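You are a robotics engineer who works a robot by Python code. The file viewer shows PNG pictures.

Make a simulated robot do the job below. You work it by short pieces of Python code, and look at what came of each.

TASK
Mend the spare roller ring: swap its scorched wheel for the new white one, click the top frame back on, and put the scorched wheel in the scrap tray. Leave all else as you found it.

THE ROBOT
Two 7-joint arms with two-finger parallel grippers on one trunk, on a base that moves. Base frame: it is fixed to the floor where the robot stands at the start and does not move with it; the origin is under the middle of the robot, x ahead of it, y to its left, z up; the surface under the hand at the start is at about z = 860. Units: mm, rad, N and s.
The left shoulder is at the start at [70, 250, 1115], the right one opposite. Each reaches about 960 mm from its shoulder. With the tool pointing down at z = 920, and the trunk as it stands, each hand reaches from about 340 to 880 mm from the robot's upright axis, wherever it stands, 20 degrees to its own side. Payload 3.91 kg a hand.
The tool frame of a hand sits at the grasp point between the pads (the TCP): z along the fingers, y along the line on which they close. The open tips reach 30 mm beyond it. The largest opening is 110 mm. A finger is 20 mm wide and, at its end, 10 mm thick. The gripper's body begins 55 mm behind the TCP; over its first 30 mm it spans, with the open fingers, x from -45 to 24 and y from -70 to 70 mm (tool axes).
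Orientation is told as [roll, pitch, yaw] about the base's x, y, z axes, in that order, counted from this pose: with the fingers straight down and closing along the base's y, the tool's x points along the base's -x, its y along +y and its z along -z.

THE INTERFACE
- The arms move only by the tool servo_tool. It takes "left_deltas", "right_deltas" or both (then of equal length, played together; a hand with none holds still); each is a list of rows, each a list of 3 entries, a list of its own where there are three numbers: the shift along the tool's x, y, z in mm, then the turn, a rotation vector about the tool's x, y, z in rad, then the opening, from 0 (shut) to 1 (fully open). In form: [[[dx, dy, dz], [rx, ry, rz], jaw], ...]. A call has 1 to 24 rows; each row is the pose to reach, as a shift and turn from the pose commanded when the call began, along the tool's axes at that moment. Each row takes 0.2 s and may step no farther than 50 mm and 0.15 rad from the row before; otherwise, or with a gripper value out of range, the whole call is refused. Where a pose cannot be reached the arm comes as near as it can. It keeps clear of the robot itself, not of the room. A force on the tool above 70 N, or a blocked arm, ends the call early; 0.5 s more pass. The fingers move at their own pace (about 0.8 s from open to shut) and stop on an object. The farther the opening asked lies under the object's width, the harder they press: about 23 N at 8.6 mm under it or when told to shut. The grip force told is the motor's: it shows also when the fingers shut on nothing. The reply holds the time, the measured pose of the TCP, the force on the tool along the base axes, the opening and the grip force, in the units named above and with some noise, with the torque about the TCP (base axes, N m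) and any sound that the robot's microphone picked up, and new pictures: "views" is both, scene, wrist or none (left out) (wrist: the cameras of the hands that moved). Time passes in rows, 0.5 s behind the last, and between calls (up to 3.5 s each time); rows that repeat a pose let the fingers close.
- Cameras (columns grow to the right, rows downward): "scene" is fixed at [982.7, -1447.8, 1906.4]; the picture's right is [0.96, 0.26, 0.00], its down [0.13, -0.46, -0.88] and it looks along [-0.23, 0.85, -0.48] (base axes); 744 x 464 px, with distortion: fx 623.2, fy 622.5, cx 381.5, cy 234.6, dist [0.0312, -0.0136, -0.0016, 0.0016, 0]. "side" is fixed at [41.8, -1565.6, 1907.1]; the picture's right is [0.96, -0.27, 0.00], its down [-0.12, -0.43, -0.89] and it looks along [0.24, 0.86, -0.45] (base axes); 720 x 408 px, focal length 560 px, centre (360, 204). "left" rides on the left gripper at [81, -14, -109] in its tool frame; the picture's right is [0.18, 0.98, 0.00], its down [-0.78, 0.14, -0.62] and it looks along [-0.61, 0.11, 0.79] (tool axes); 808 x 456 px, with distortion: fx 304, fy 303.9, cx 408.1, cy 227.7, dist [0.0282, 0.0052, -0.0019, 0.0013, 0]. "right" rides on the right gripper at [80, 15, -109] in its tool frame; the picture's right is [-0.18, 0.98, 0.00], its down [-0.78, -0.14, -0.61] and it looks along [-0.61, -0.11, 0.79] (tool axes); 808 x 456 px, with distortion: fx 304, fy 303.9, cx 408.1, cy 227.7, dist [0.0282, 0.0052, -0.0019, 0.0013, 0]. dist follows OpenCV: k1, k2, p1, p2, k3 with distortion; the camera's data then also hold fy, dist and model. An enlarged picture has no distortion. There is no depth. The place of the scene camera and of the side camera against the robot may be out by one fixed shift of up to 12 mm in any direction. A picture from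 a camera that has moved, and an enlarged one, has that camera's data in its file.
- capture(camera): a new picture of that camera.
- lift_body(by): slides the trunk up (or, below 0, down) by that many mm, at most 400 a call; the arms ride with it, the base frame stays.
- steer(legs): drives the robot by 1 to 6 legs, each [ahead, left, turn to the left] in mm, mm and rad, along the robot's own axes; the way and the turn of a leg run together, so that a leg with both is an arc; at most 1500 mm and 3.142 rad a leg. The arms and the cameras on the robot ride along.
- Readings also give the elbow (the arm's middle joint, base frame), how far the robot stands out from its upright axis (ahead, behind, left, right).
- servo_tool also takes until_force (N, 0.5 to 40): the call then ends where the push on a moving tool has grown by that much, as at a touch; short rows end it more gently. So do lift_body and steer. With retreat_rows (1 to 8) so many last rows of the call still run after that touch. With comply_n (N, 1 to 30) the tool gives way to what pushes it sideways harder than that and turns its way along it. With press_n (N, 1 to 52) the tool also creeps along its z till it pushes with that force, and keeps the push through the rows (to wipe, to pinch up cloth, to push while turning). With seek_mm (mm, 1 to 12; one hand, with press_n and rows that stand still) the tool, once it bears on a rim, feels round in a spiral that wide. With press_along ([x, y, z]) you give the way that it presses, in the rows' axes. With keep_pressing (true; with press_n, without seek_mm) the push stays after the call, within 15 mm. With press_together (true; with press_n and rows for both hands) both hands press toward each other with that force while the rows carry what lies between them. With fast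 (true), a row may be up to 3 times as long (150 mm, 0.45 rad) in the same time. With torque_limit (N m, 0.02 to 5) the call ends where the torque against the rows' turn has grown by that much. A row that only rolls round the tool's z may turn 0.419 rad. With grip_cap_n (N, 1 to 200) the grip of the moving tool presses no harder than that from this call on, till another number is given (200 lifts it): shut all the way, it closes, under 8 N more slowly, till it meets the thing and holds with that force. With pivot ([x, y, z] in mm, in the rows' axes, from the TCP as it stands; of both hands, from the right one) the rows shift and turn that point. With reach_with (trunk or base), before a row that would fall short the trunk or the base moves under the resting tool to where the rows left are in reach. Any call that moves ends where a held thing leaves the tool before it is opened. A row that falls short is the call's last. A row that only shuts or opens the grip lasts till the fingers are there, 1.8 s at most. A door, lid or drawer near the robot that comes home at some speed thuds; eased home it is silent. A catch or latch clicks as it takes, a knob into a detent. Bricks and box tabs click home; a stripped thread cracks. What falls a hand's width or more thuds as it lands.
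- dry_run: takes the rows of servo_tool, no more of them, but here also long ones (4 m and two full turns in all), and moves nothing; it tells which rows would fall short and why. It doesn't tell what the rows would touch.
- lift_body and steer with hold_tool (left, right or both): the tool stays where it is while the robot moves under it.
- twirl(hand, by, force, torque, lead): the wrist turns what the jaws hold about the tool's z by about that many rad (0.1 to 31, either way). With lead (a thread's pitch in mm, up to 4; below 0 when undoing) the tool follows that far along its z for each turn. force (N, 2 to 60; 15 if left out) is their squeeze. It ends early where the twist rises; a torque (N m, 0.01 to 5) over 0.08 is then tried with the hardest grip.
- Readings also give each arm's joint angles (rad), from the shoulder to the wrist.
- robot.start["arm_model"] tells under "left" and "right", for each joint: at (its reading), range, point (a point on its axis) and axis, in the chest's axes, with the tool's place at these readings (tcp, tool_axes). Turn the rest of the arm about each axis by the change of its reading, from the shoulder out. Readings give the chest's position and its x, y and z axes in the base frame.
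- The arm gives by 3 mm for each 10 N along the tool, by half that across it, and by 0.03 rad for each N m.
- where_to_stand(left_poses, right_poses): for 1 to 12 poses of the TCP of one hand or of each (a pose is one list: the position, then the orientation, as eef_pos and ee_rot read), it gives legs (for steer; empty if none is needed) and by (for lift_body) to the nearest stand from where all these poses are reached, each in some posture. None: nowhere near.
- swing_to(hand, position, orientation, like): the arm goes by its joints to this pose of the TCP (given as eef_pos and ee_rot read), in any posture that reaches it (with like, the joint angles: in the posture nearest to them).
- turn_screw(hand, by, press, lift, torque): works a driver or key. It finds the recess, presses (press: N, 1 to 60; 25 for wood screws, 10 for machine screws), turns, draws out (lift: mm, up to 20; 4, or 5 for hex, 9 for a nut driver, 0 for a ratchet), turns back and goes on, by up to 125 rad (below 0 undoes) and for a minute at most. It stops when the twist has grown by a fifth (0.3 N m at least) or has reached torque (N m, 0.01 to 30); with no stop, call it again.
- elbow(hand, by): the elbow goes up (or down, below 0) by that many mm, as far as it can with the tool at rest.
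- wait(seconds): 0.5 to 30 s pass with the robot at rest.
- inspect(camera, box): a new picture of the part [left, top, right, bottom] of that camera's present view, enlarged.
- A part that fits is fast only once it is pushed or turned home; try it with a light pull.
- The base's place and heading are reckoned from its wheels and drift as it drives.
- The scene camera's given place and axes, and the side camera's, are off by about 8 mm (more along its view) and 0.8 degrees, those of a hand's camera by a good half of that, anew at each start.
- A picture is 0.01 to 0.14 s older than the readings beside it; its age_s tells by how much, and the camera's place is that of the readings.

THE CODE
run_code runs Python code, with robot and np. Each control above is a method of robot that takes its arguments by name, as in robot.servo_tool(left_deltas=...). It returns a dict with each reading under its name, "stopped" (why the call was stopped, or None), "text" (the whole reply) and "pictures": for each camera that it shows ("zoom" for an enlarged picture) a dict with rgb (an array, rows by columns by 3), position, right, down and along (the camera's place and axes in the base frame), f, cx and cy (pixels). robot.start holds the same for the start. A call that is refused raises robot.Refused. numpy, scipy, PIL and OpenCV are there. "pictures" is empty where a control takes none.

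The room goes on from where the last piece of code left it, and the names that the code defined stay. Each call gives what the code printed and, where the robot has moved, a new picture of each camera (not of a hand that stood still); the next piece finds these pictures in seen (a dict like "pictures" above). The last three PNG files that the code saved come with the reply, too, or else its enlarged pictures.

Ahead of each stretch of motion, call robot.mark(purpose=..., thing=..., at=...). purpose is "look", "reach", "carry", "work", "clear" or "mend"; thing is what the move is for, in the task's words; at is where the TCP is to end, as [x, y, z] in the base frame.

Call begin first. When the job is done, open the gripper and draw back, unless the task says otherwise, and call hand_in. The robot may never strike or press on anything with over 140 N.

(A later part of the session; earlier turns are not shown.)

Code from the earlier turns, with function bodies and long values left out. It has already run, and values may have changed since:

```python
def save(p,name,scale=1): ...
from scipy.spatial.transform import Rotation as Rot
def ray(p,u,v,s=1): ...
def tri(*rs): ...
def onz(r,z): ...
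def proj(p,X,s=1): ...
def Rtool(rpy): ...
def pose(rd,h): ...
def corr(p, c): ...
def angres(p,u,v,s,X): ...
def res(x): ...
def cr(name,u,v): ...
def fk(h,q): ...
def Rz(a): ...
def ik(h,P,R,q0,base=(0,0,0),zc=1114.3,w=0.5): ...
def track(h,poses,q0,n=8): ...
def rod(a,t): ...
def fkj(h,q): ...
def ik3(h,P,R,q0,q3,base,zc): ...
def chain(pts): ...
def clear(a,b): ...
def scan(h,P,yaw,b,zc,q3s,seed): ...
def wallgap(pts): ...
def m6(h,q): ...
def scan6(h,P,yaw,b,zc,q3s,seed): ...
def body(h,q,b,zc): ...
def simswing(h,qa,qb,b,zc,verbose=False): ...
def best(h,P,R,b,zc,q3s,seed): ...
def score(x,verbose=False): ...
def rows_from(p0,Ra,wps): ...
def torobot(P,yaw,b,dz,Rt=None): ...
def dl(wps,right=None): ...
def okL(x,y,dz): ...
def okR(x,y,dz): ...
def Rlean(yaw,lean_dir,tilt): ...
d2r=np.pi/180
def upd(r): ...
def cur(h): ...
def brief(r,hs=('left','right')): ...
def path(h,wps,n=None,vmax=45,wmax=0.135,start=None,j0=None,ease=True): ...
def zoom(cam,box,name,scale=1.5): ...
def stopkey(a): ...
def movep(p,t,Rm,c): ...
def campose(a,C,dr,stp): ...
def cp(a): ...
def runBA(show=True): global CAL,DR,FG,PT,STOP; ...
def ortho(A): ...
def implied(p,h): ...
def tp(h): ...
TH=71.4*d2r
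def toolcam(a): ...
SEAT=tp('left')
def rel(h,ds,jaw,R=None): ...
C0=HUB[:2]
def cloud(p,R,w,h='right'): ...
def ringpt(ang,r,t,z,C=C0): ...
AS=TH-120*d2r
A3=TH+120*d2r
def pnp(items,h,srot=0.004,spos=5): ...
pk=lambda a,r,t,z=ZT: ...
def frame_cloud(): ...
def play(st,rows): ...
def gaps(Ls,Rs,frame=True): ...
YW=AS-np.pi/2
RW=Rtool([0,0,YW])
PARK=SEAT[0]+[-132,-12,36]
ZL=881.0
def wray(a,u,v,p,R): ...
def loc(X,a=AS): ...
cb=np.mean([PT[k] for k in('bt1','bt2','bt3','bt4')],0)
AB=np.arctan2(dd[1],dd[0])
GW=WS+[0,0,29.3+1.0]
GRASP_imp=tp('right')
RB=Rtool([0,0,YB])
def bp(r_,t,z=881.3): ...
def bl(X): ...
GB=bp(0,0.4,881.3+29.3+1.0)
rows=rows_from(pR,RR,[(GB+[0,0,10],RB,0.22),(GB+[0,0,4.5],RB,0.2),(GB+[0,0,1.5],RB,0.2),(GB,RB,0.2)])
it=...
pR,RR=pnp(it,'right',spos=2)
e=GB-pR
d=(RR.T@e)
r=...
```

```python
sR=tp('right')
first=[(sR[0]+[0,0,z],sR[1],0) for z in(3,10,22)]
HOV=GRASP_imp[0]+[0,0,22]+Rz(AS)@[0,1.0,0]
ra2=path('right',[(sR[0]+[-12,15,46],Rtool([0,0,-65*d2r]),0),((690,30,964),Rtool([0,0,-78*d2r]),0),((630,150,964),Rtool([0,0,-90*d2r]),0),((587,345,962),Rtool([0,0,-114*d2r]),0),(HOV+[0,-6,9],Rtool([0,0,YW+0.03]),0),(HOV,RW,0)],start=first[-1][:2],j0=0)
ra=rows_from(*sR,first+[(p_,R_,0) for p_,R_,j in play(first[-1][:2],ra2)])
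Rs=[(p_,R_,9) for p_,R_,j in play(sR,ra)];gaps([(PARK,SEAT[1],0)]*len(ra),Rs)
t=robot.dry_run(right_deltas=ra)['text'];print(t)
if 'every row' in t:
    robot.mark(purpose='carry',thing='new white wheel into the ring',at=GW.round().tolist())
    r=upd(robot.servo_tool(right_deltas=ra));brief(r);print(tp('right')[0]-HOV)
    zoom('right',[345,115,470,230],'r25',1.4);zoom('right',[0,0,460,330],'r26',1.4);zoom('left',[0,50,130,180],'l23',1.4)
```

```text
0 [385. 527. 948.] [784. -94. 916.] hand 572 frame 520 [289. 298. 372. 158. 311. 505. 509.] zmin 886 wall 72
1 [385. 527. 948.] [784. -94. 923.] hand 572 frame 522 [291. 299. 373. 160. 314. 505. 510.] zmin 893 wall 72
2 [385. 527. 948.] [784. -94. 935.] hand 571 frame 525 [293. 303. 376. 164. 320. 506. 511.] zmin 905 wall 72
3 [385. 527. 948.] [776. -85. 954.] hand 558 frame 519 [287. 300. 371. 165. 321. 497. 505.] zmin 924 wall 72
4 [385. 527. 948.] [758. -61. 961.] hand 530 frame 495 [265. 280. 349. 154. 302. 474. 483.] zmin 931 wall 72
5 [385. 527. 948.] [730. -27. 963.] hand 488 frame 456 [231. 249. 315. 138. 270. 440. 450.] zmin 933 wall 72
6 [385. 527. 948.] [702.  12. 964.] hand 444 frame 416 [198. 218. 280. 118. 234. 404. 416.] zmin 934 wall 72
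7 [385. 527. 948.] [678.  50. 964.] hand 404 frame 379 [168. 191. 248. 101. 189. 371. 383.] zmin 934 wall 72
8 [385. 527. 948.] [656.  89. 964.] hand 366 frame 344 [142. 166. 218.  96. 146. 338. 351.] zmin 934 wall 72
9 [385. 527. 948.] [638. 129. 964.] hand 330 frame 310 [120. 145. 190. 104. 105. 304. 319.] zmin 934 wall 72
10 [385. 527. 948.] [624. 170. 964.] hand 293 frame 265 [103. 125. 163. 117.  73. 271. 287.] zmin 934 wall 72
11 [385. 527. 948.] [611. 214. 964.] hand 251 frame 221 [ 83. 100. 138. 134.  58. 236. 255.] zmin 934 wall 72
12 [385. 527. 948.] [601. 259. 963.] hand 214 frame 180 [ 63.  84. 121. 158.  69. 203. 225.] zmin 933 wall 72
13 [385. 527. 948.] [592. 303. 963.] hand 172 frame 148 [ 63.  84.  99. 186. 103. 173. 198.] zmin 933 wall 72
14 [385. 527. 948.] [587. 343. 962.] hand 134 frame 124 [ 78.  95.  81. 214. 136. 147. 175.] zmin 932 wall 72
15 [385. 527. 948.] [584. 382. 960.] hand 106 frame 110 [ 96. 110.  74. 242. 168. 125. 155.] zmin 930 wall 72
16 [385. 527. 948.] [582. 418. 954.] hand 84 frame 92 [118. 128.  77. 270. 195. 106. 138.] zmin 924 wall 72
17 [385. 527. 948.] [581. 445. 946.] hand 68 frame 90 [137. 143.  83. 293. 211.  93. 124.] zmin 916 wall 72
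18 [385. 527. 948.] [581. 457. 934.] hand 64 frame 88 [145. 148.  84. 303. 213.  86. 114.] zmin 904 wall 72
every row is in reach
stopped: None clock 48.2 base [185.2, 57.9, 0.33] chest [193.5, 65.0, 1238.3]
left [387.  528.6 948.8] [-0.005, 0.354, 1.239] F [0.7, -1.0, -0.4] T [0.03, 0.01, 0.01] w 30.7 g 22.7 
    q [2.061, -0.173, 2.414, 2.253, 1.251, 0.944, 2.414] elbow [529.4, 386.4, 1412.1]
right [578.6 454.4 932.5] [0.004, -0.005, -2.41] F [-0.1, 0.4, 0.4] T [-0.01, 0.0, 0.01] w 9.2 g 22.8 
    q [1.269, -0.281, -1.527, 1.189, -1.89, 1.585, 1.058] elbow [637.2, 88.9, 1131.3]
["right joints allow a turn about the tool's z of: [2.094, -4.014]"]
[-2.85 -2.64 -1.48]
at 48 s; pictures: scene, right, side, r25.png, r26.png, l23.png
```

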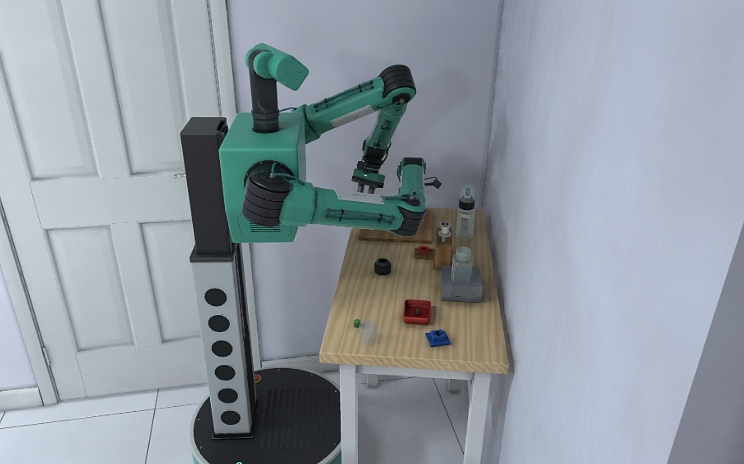

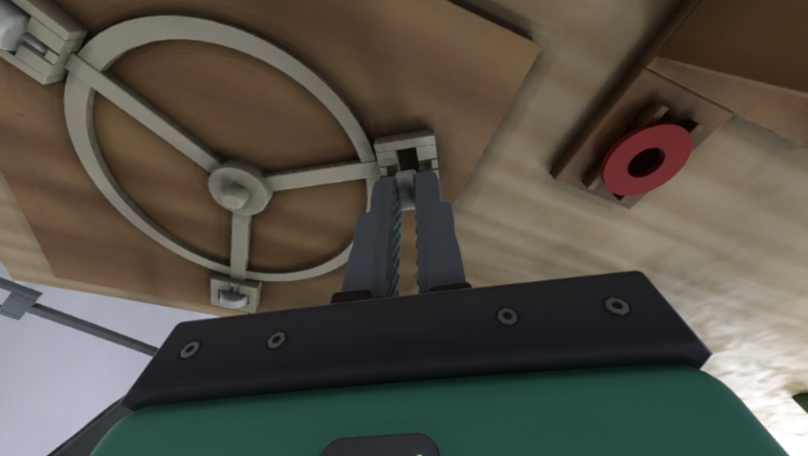

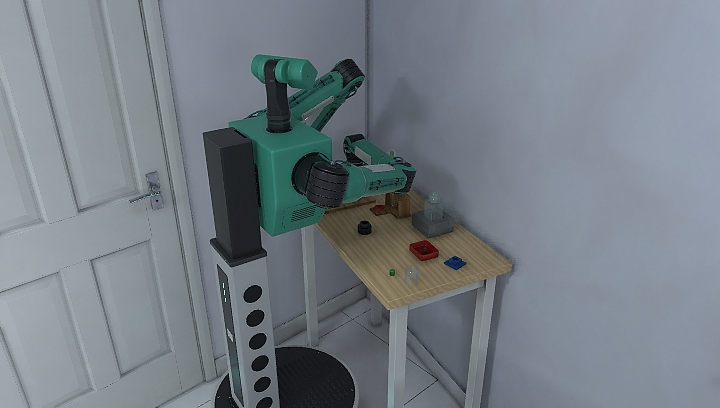

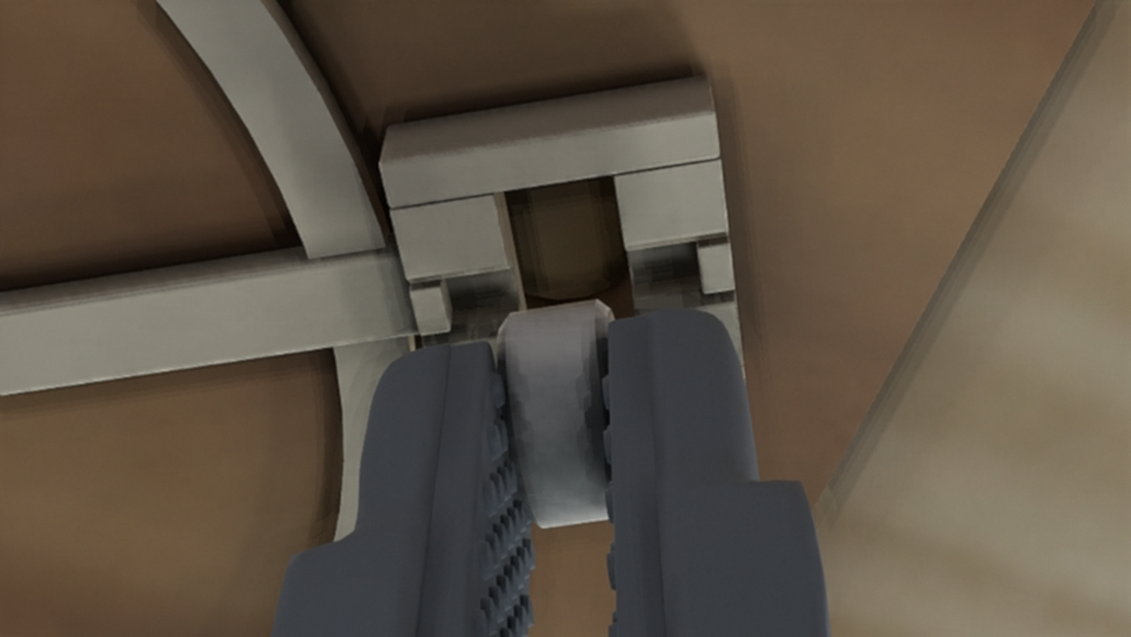

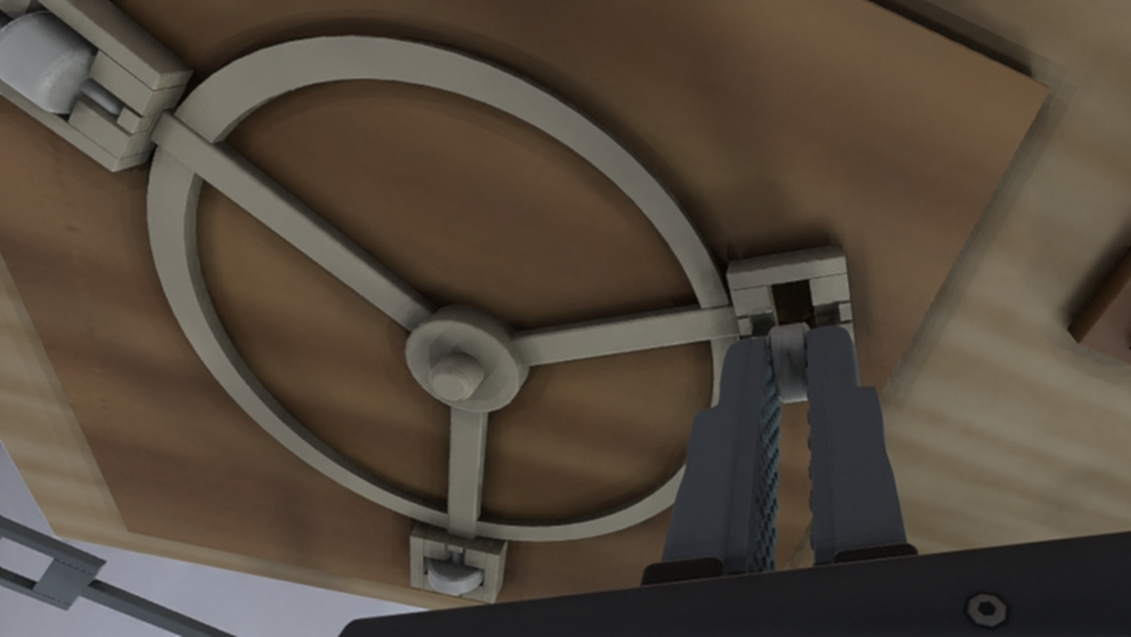

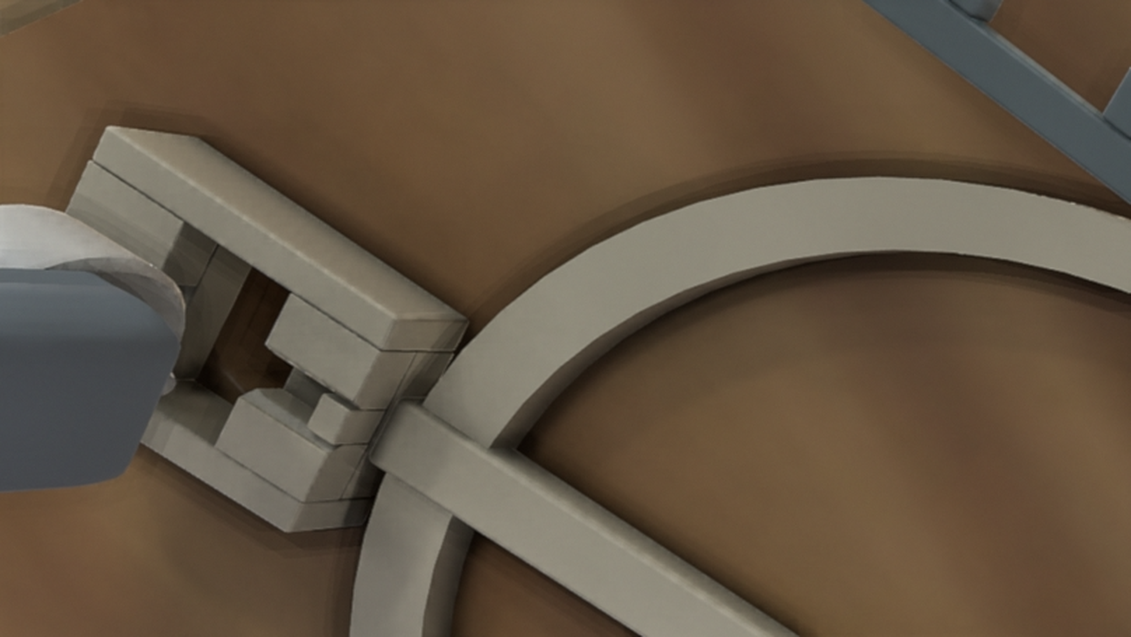

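```python
it=[('r25',379,166,pk(AS,-1,1,ZL)),('r25',715,110,pk(AS,1,1,ZL)),('r25',387,126,pk(AS,-1,1,871.2)),('r25',708,75,pk(AS,1,1,871.2)),('r25',494,194,ringpt(AS,94.2,11.2,ZL)),('r25',614,176,ringpt(AS,105.9,11.2,ZL)),('r25',389,209,ringpt(AS,84.2,11.2,ZL)),('r25',720,158,ringpt(AS,115.9,11.2,ZL)),
('r26',113,172,pk(TH,-1,1,ZL)),('r26',411,535,pk(A3,-1,-1,ZL)),('r26',462,361,np.r_[C0,ZL])]
pR,RR=pnp(it,'right');print(loc(pR),loc(pR+32.5*RR[:,2]),Rot.from_matrix(RR@RW.T).as_rotvec()*1000)
GI=ringpt(AS,100.05,0.9,ZL+29.3+1.2)
rows=rows_from(pR,RR,[(GI+[0,0,18],RW,0),(GI+[0,0,15],RW,0),(GI+[0,0,13],RW,0)])
r=upd(robot.servo_tool(right_deltas=rows,until_force=2.5));brief(r,['right'])
zoom('right',[345,115,470,230],'r27',1.4);zoom('right',[0,0,460,330],'r28',1.4)
```

```text
pnp shift [ 0.44  0.09 -1.26] [2.13 3.61 7.91] res mm [ 0.04 -0.16 -0.22  0.22  0.12 -0.2  -0.2  -0.14 -0.13 -0.03  0.   -0.09  0.14  0.04 -0.09  0.09 -0.06 -0.19  0.07  0.16  0.5   2.41]
[ -0.88  -2.28 931.73] [ -0.77  -2.47 899.23] [-6.46  2.39 17.28]
stopped: None clock 49.1 base [185.2, 57.9, 0.33] chest [193.4, 65.1, 1238.3]
right [580.6 456.4 924.7] [0.002, 0.004, -2.43] F [0.8, 0.7, 0.8] T [-0.01, 0.01, -0.01] w 9.2 g 23.5 
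    q [1.262, -0.279, -1.532, 1.18, -1.902, 1.567, 1.068] elbow [635.9, 88.2, 1124.3]
["right joints allow a turn about the tool's z of: [2.094, -4.014]"]
at 49 s; pictures: scene, right, side, r27.png, r28.png
```

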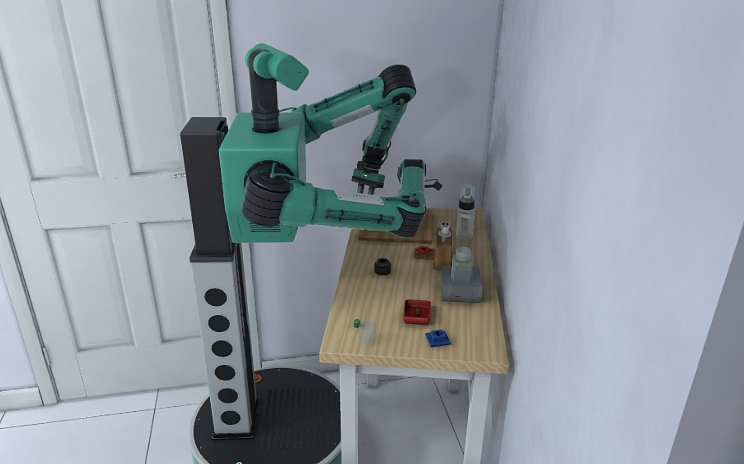

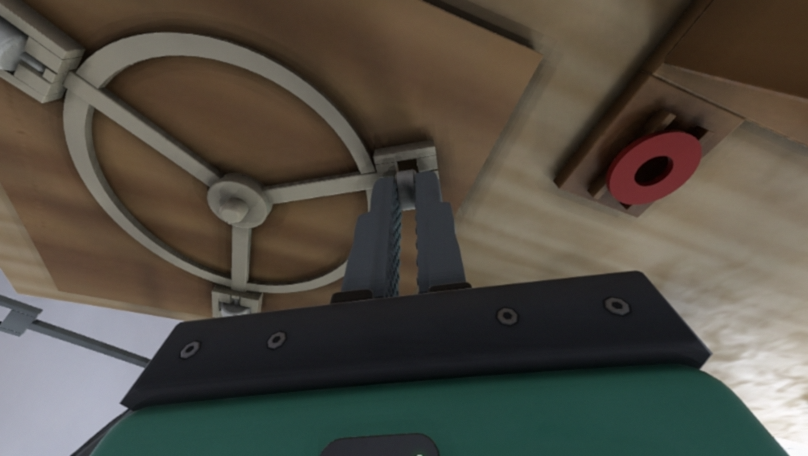

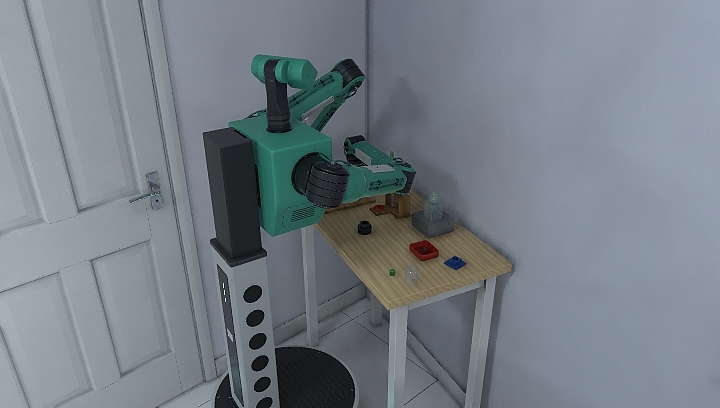

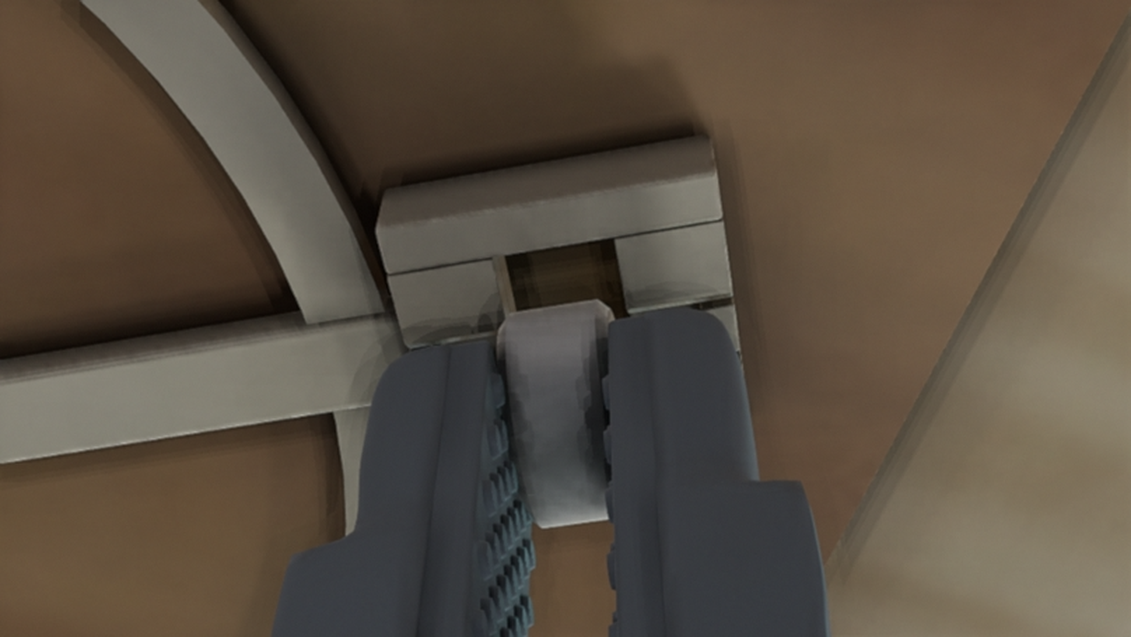

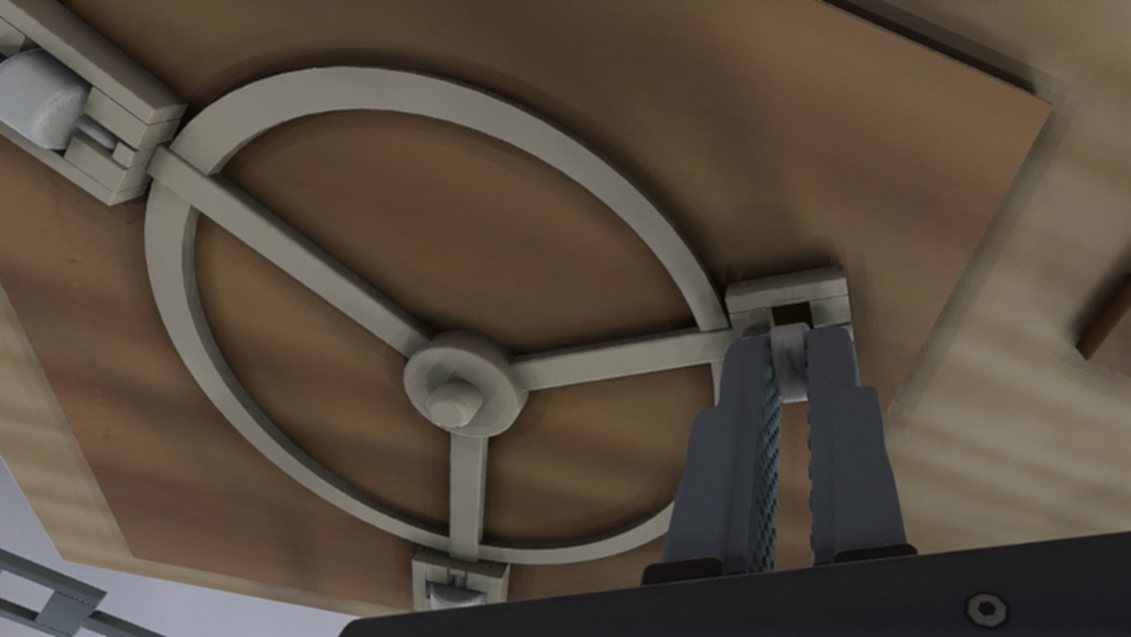

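```python
it=[('r27',375,230,pk(AS,-1,1,ZL)),('r27',717,171,pk(AS,1,1,ZL)),('r27',384,189,pk(AS,-1,1,871.2)),('r27',709,135,pk(AS,1,1,871.2)),('r27',492,258,ringpt(AS,94.2,11.2,ZL)),('r27',614,238,ringpt(AS,105.9,11.2,ZL)),('r27',387,274,ringpt(AS,84.2,11.2,ZL)),('r27',723,220,ringpt(AS,115.9,11.2,ZL)),
('r28',108,206,pk(TH,-1,1,ZL)),('r28',413,559,pk(A3,-1,-1,ZL))]
pR,RR=pnp(it,'right');w=loc(pR+RR@[-1.0,0,32.5]);print(loc(pR),'wheel centre',w,Rot.from_matrix(RR@RW.T).as_rotvec()*1000)
if np.abs(w[:2]).max()<1.3:
    c=-Rz(AS)@np.r_[w[:2],0];dzs=w[2]-879
    rows=rel('right',[c+[0,0,-f*dzs] for f in(0.15,0.35,0.55,0.75,0.92)]+[c+[0,0,-dzs-0.8]],0.0,RR)
    r=upd(robot.servo_tool(right_deltas=rows,until_force=2.5));brief(r,['right']);print(tp('right')[0]-GRASP_imp[0])
    zoom('right',[345,135,470,230],'r29',1.4);zoom('right',[0,0,460,330],'r30',1.4);zoom('left',[0,50,130,180],'l24',1.4)
```

```text
pnp shift [ 0.07  0.29 -1.2 ] [-0.29  4.56  7.44] res mm [ 0.04  0.04 -0.23  0.21  0.11 -0.2  -0.09 -0.33 -0.06  0.01  0.08 -0.03  0.05  0.12 -0.1  -0.01  0.02 -0.13  0.11  0.37]
[ -0.38   0.61 924.9 ] wheel centre [ -0.4   -0.32 892.39] [ 1.99 -1.34 -1.04]
stopped: stopped in row 6 (right hand): the force on the tool changed by as much as was asked; the commanded pose now lies on the row's line, as far along as the tool got clock 51.1 base [185.2, 57.9, 0.33] chest [193.4, 65.0, 1238.3]
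right [581.6 457.5 912.2] [0.002, 0.004, -2.43] F [0.3, -0.7, 0.7] T [0.0, 0.01, -0.01] w 9.2 g 23.2 
    q [1.244, -0.284, -1.548, 1.157, -1.913, 1.548, 1.056] elbow [630.1, 87.2, 1118.9]
["right joints allow a turn about the tool's z of: [2.094, -4.014]", "stopped in row 6 (right hand): the force on the tool changed by as much as was asked; the commanded pose now lies on the row's line, as far along as the tool got"]
[ 0.98  1.86 -0.28]
at 51 s; pictures: scene, right, side, r29.png, r30.png, l24.png
```

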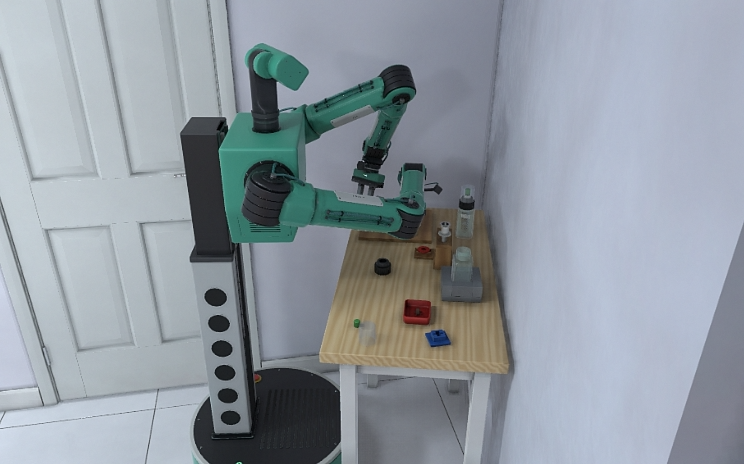

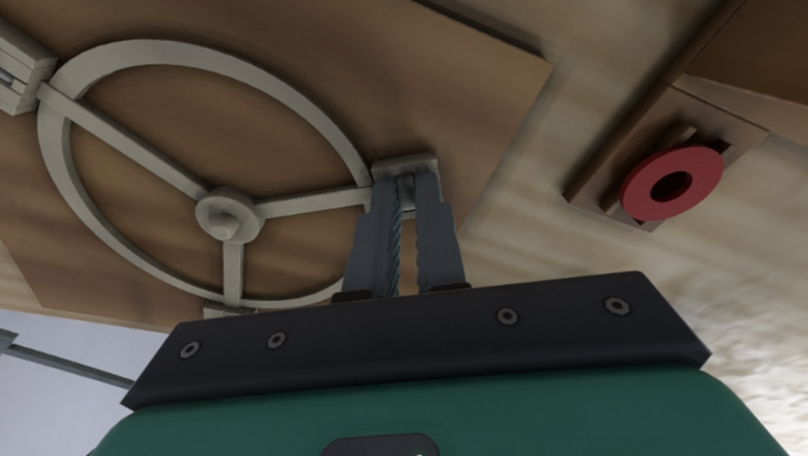

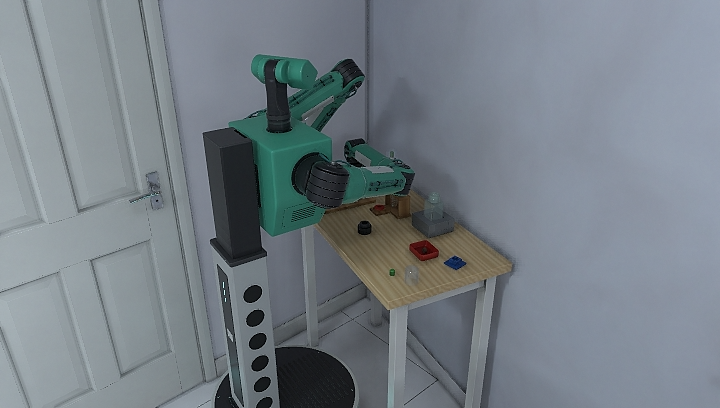

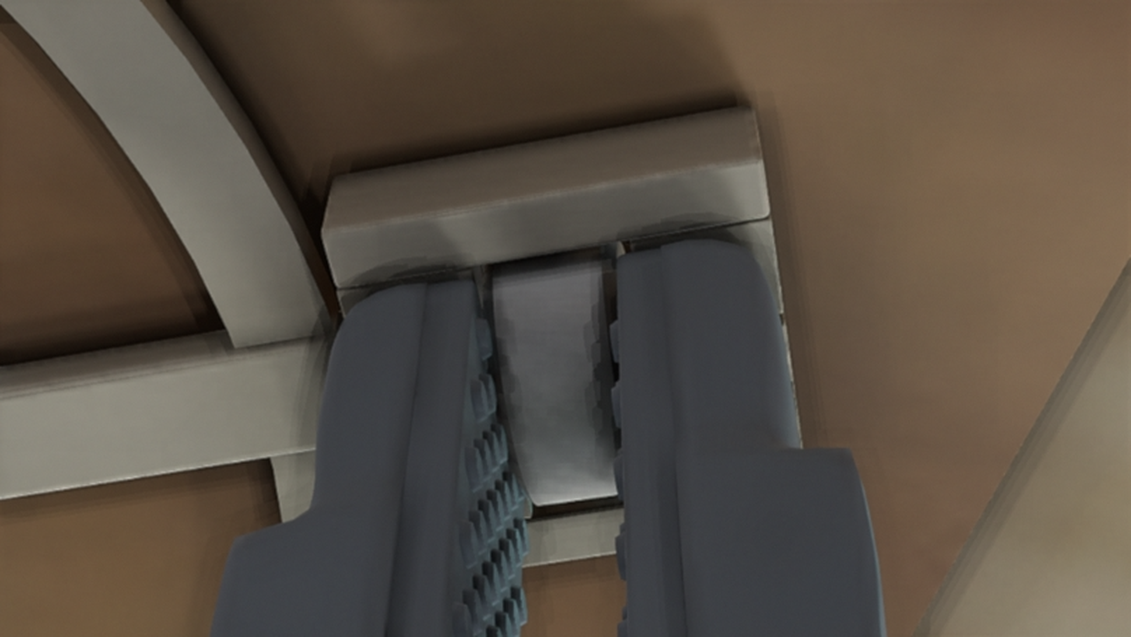

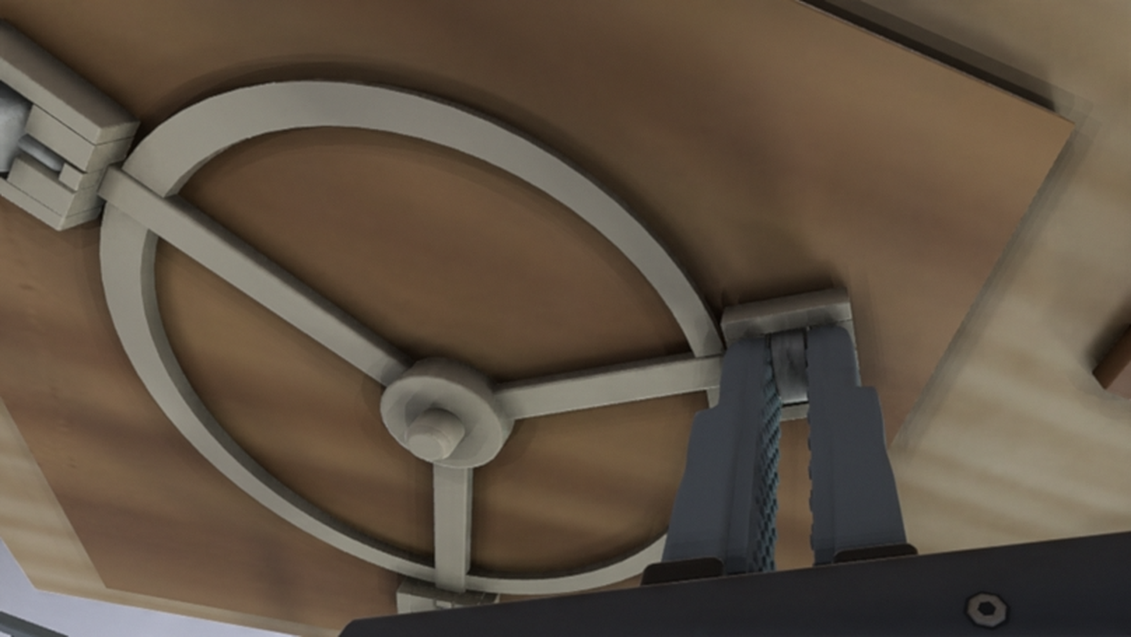

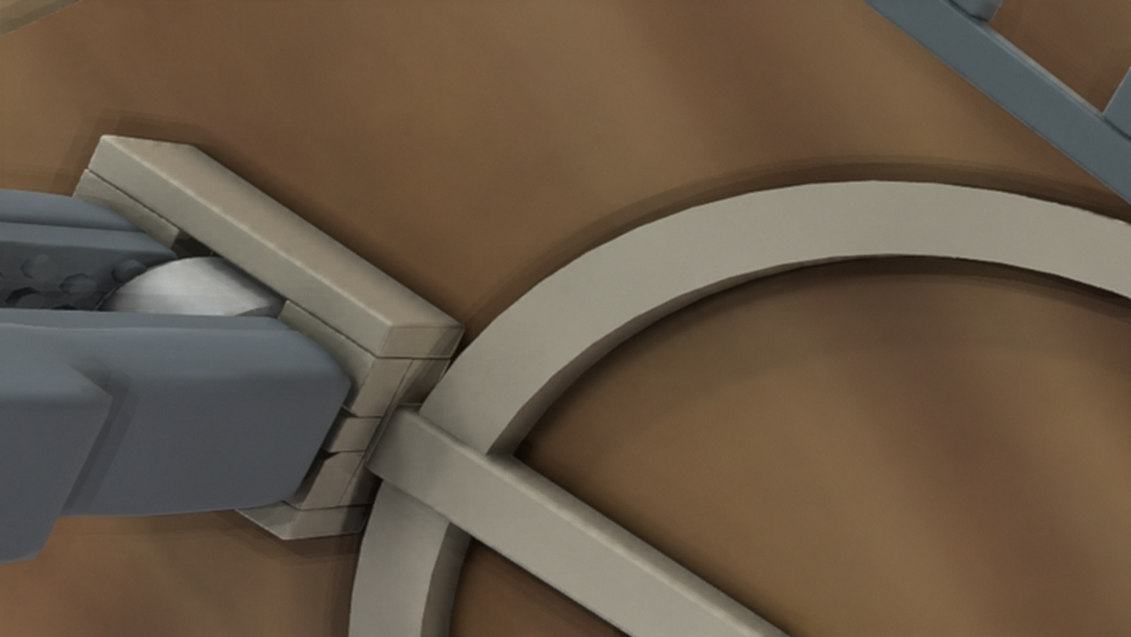

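```python
robot.mark(purpose='clear',thing='new white wheel',at=(GW+[0,0,32]).round().tolist())
rows=[[[0,0,0],[0,0,0],0.2]]+rel('right',[(0,0,5),(0,0,17),(1,-3,32)],0.2,RR)
r=upd(robot.servo_tool(right_deltas=rows));brief(r,['right'])
zoom('right',[355,110,465,200],'r31',1.4);zoom('left',[0,50,130,180],'l25',1.4);zoom('left',[0,50,380,290],'l26',1.4)
```

```text
stopped: None clock 52.6 base [185.2, 57.9, 0.33] chest [193.5, 64.8, 1238.3]
right [583.5 455.  943.8] [0.002, 0.004, -2.43] F [-0.1, 0.0, 0.2] T [0.01, 0.02, 0.0] w 22.1 g 0.0 
    q [1.286, -0.272, -1.515, 1.199, -1.883, 1.592, 1.075] elbow [635.9, 84.2, 1132.0]
["right joints allow a turn about the tool's z of: [1.92, -4.014]"]
at 53 s; pictures: scene, right, side, r31.png, l25.png, l26.png
```

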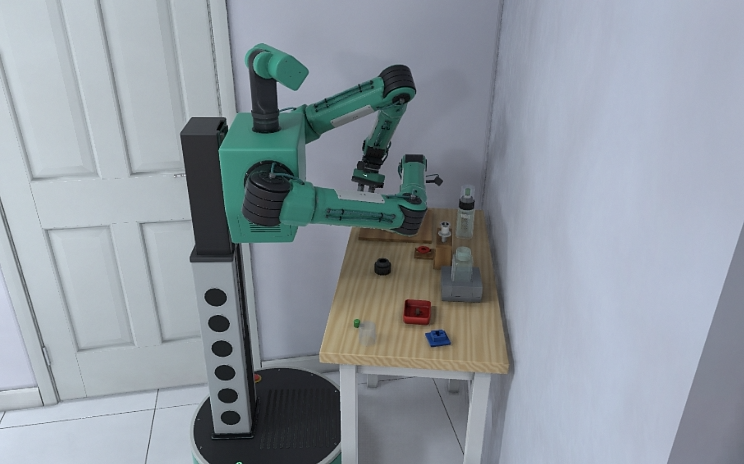

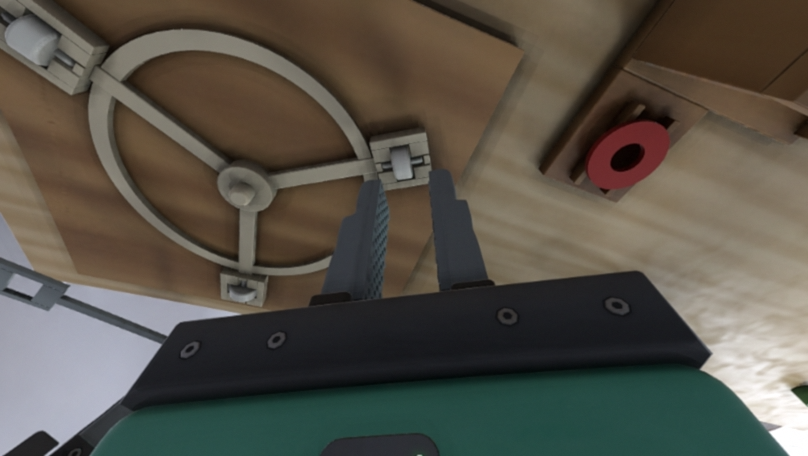

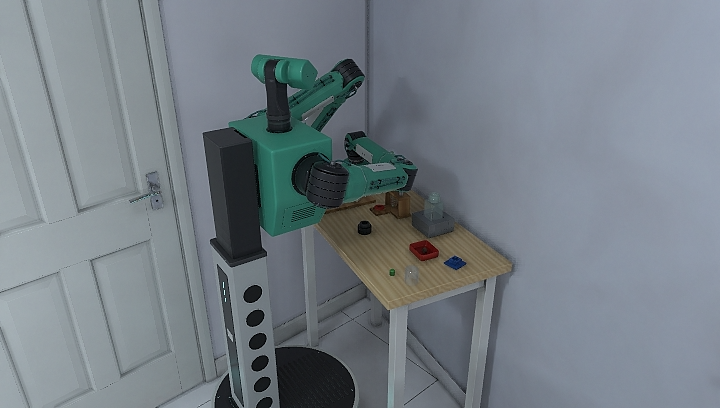

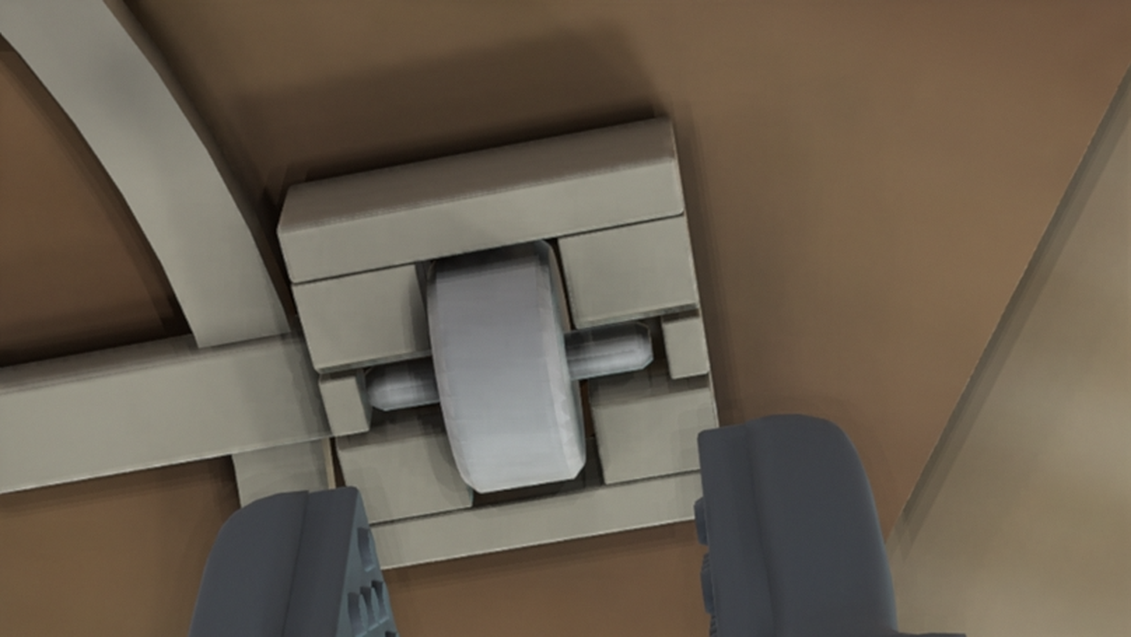

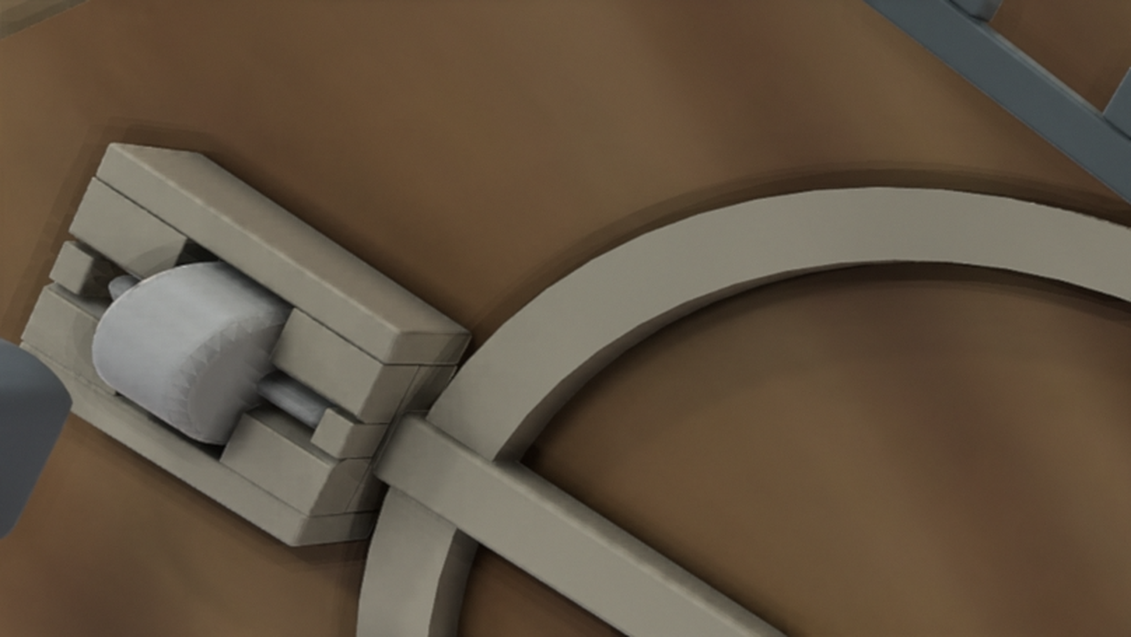

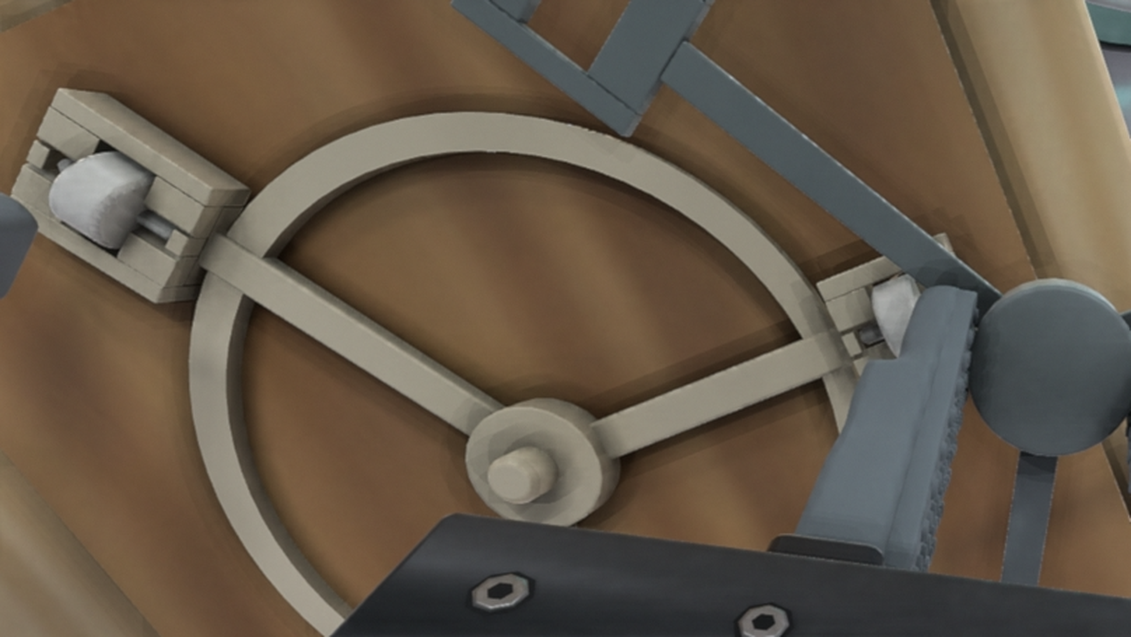

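```python
for a,uv0,uv1 in [('r28',(460,385),(446,407)),('l26',(536,463),(511,477))]:
    o,d=cr(a,*uv0);B_=onz((o,d),881);o,d=cr(a,*uv1);t=((B_-o)[:2]@d[:2])/(d[:2]@d[:2]);print(a,B_,o+t*d)
sR=tp('right');sL=(PARK,SEAT[1])
ra=path('right',[((590,400,965),RW,0.3),((606,290,985),Rtool([0,0,-140*d2r]),0.45)],start=sR,vmax=32)
l2=path('left',[(SEAT[0]+[-20,-2,31],SEAT[1],0),(SEAT[0]+[0,0,17],SEAT[1],0)],start=sL,j0=0,vmax=24)
la=rows_from(*sL,[(PARK+[1,0,0],SEAT[1],0),(PARK+[3,0,0],SEAT[1],0)])+l2
ra+=[ra[-1]]*(len(la)-len(ra))
gaps(play(sL,la),[(p_,R_,w_) for p_,R_,w_ in play(sR,ra)])
t=robot.dry_run(left_deltas=la,right_deltas=ra)['text'];print(t)
```

```text
r28 [517.79 532.05 881.  ] [517.58 531.27 891.49]
l26 [515.22 530.52 881.  ] [515.14 530.78 891.3 ]
0 [386. 527. 948.] [584. 441. 950.] hand 71 frame 88 [131. 139.  80. 289. 208.  93. 125.] zmin 920 wall 72
1 [388. 527. 948.] [588. 417. 960.] hand 83 frame 88 [112. 124.  77. 270. 193. 104. 138.] zmin 930 wall 73
2 [396. 528. 948.] [592. 389. 968.] hand 101 frame 91 [ 91. 108.  83. 246. 168. 118. 152.] zmin 938 wall 75
3 [415. 529. 948.] [596. 359. 975.] hand 116 frame 96 [ 76.  99.  93. 222. 145. 137. 170.] zmin 945 wall 83
4 [437. 531. 947.] [600. 329. 981.] hand 130 frame 108 [ 71.  97. 105. 199. 125. 159. 190.] zmin 951 wall 90
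5 [457. 533. 947.] [604. 304. 984.] hand 146 frame 117 [ 77.  93. 119. 181. 112. 179. 209.] zmin 954 wall 98
6 [477. 535. 945.] [606. 290. 985.] hand 146 frame 121 [ 83.  94. 127. 172. 106. 191. 219.] zmin 955 wall 105
7 [495. 537. 944.] [606. 290. 985.] hand 136 frame 116 [ 83.  94. 127. 172. 106. 191. 219.] zmin 955 wall 112
8 [510. 538. 936.] [606. 290. 985.] hand 128 frame 117 [ 83.  94. 127. 172. 106. 191. 219.] zmin 955 wall 117
9 [517. 539. 929.] [606. 290. 985.] hand 125 frame 120 [ 83.  94. 127. 172. 106. 191. 219.] zmin 955 wall 120
every row is in reach
at 53 s; pictures: scene, side
```

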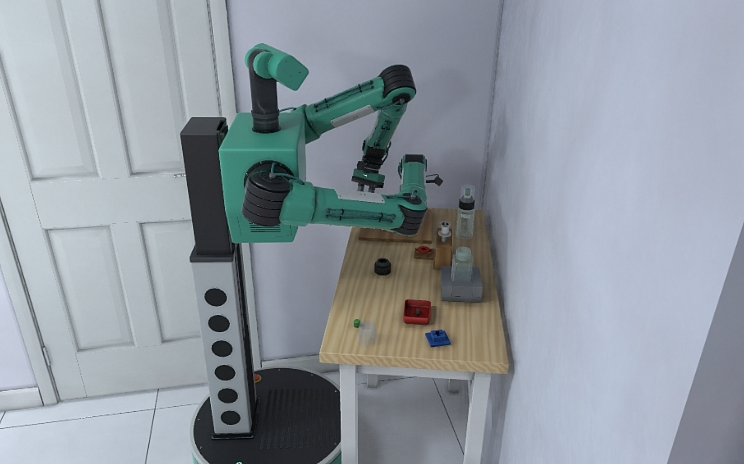

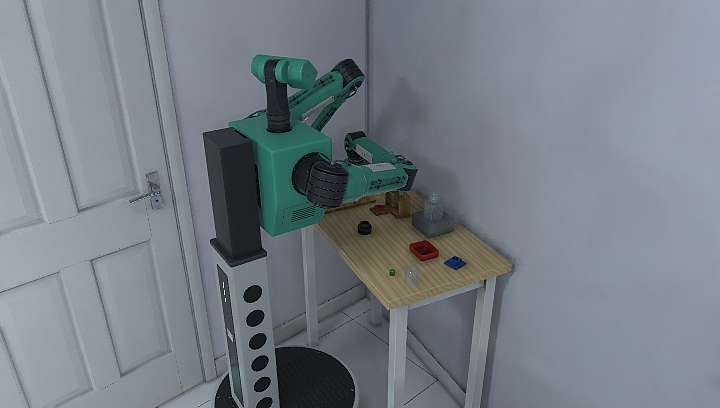

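```python
robot.mark(purpose='carry',thing='top frame back onto the ring',at=SEAT[0].round().tolist())
r=upd(robot.servo_tool(left_deltas=la,right_deltas=ra));brief(r);print(tp('left')[0]-SEAT[0])
zoom('left',[140,0,320,130],'l27',1.4);zoom('left',[500,40,680,180],'l28',1.4);zoom('left',[200,0,600,280],'l29',1.4)
```

```text
stopped: None clock 55.1 base [185.2, 57.9, 0.33] chest [193.4, 64.2, 1239.6]
left [518.9 540.  930.7] [-0.007, 0.351, 1.24] F [0.4, -0.1, -0.5] T [-0.01, 0.02, -0.01] w 30.7 g 22.7 
    q [1.986, -0.278, 2.459, 1.923, 1.194, 1.07, 2.789] elbow [545.1, 344.5, 1381.7]
right [606.6 287.4 982.5] [-0.004, 0.0, -2.444] F [-0.7, -1.4, -0.3] T [0.0, 0.03, -0.01] w 49.7 g 0.0 
    q [1.307, 0.152, -1.464, 1.778, -1.817, 1.682, 1.23] elbow [713.7, -65.3, 1136.4]
["left joints allow a turn about the tool's z of: [5.76, -0.175]", "right joints allow a turn about the tool's z of: [1.92, -4.189]"]
[ 3.93  0.99 19.2 ]
at 55 s; pictures: scene, right, left, side, l27.png, l28.png, l29.png
```

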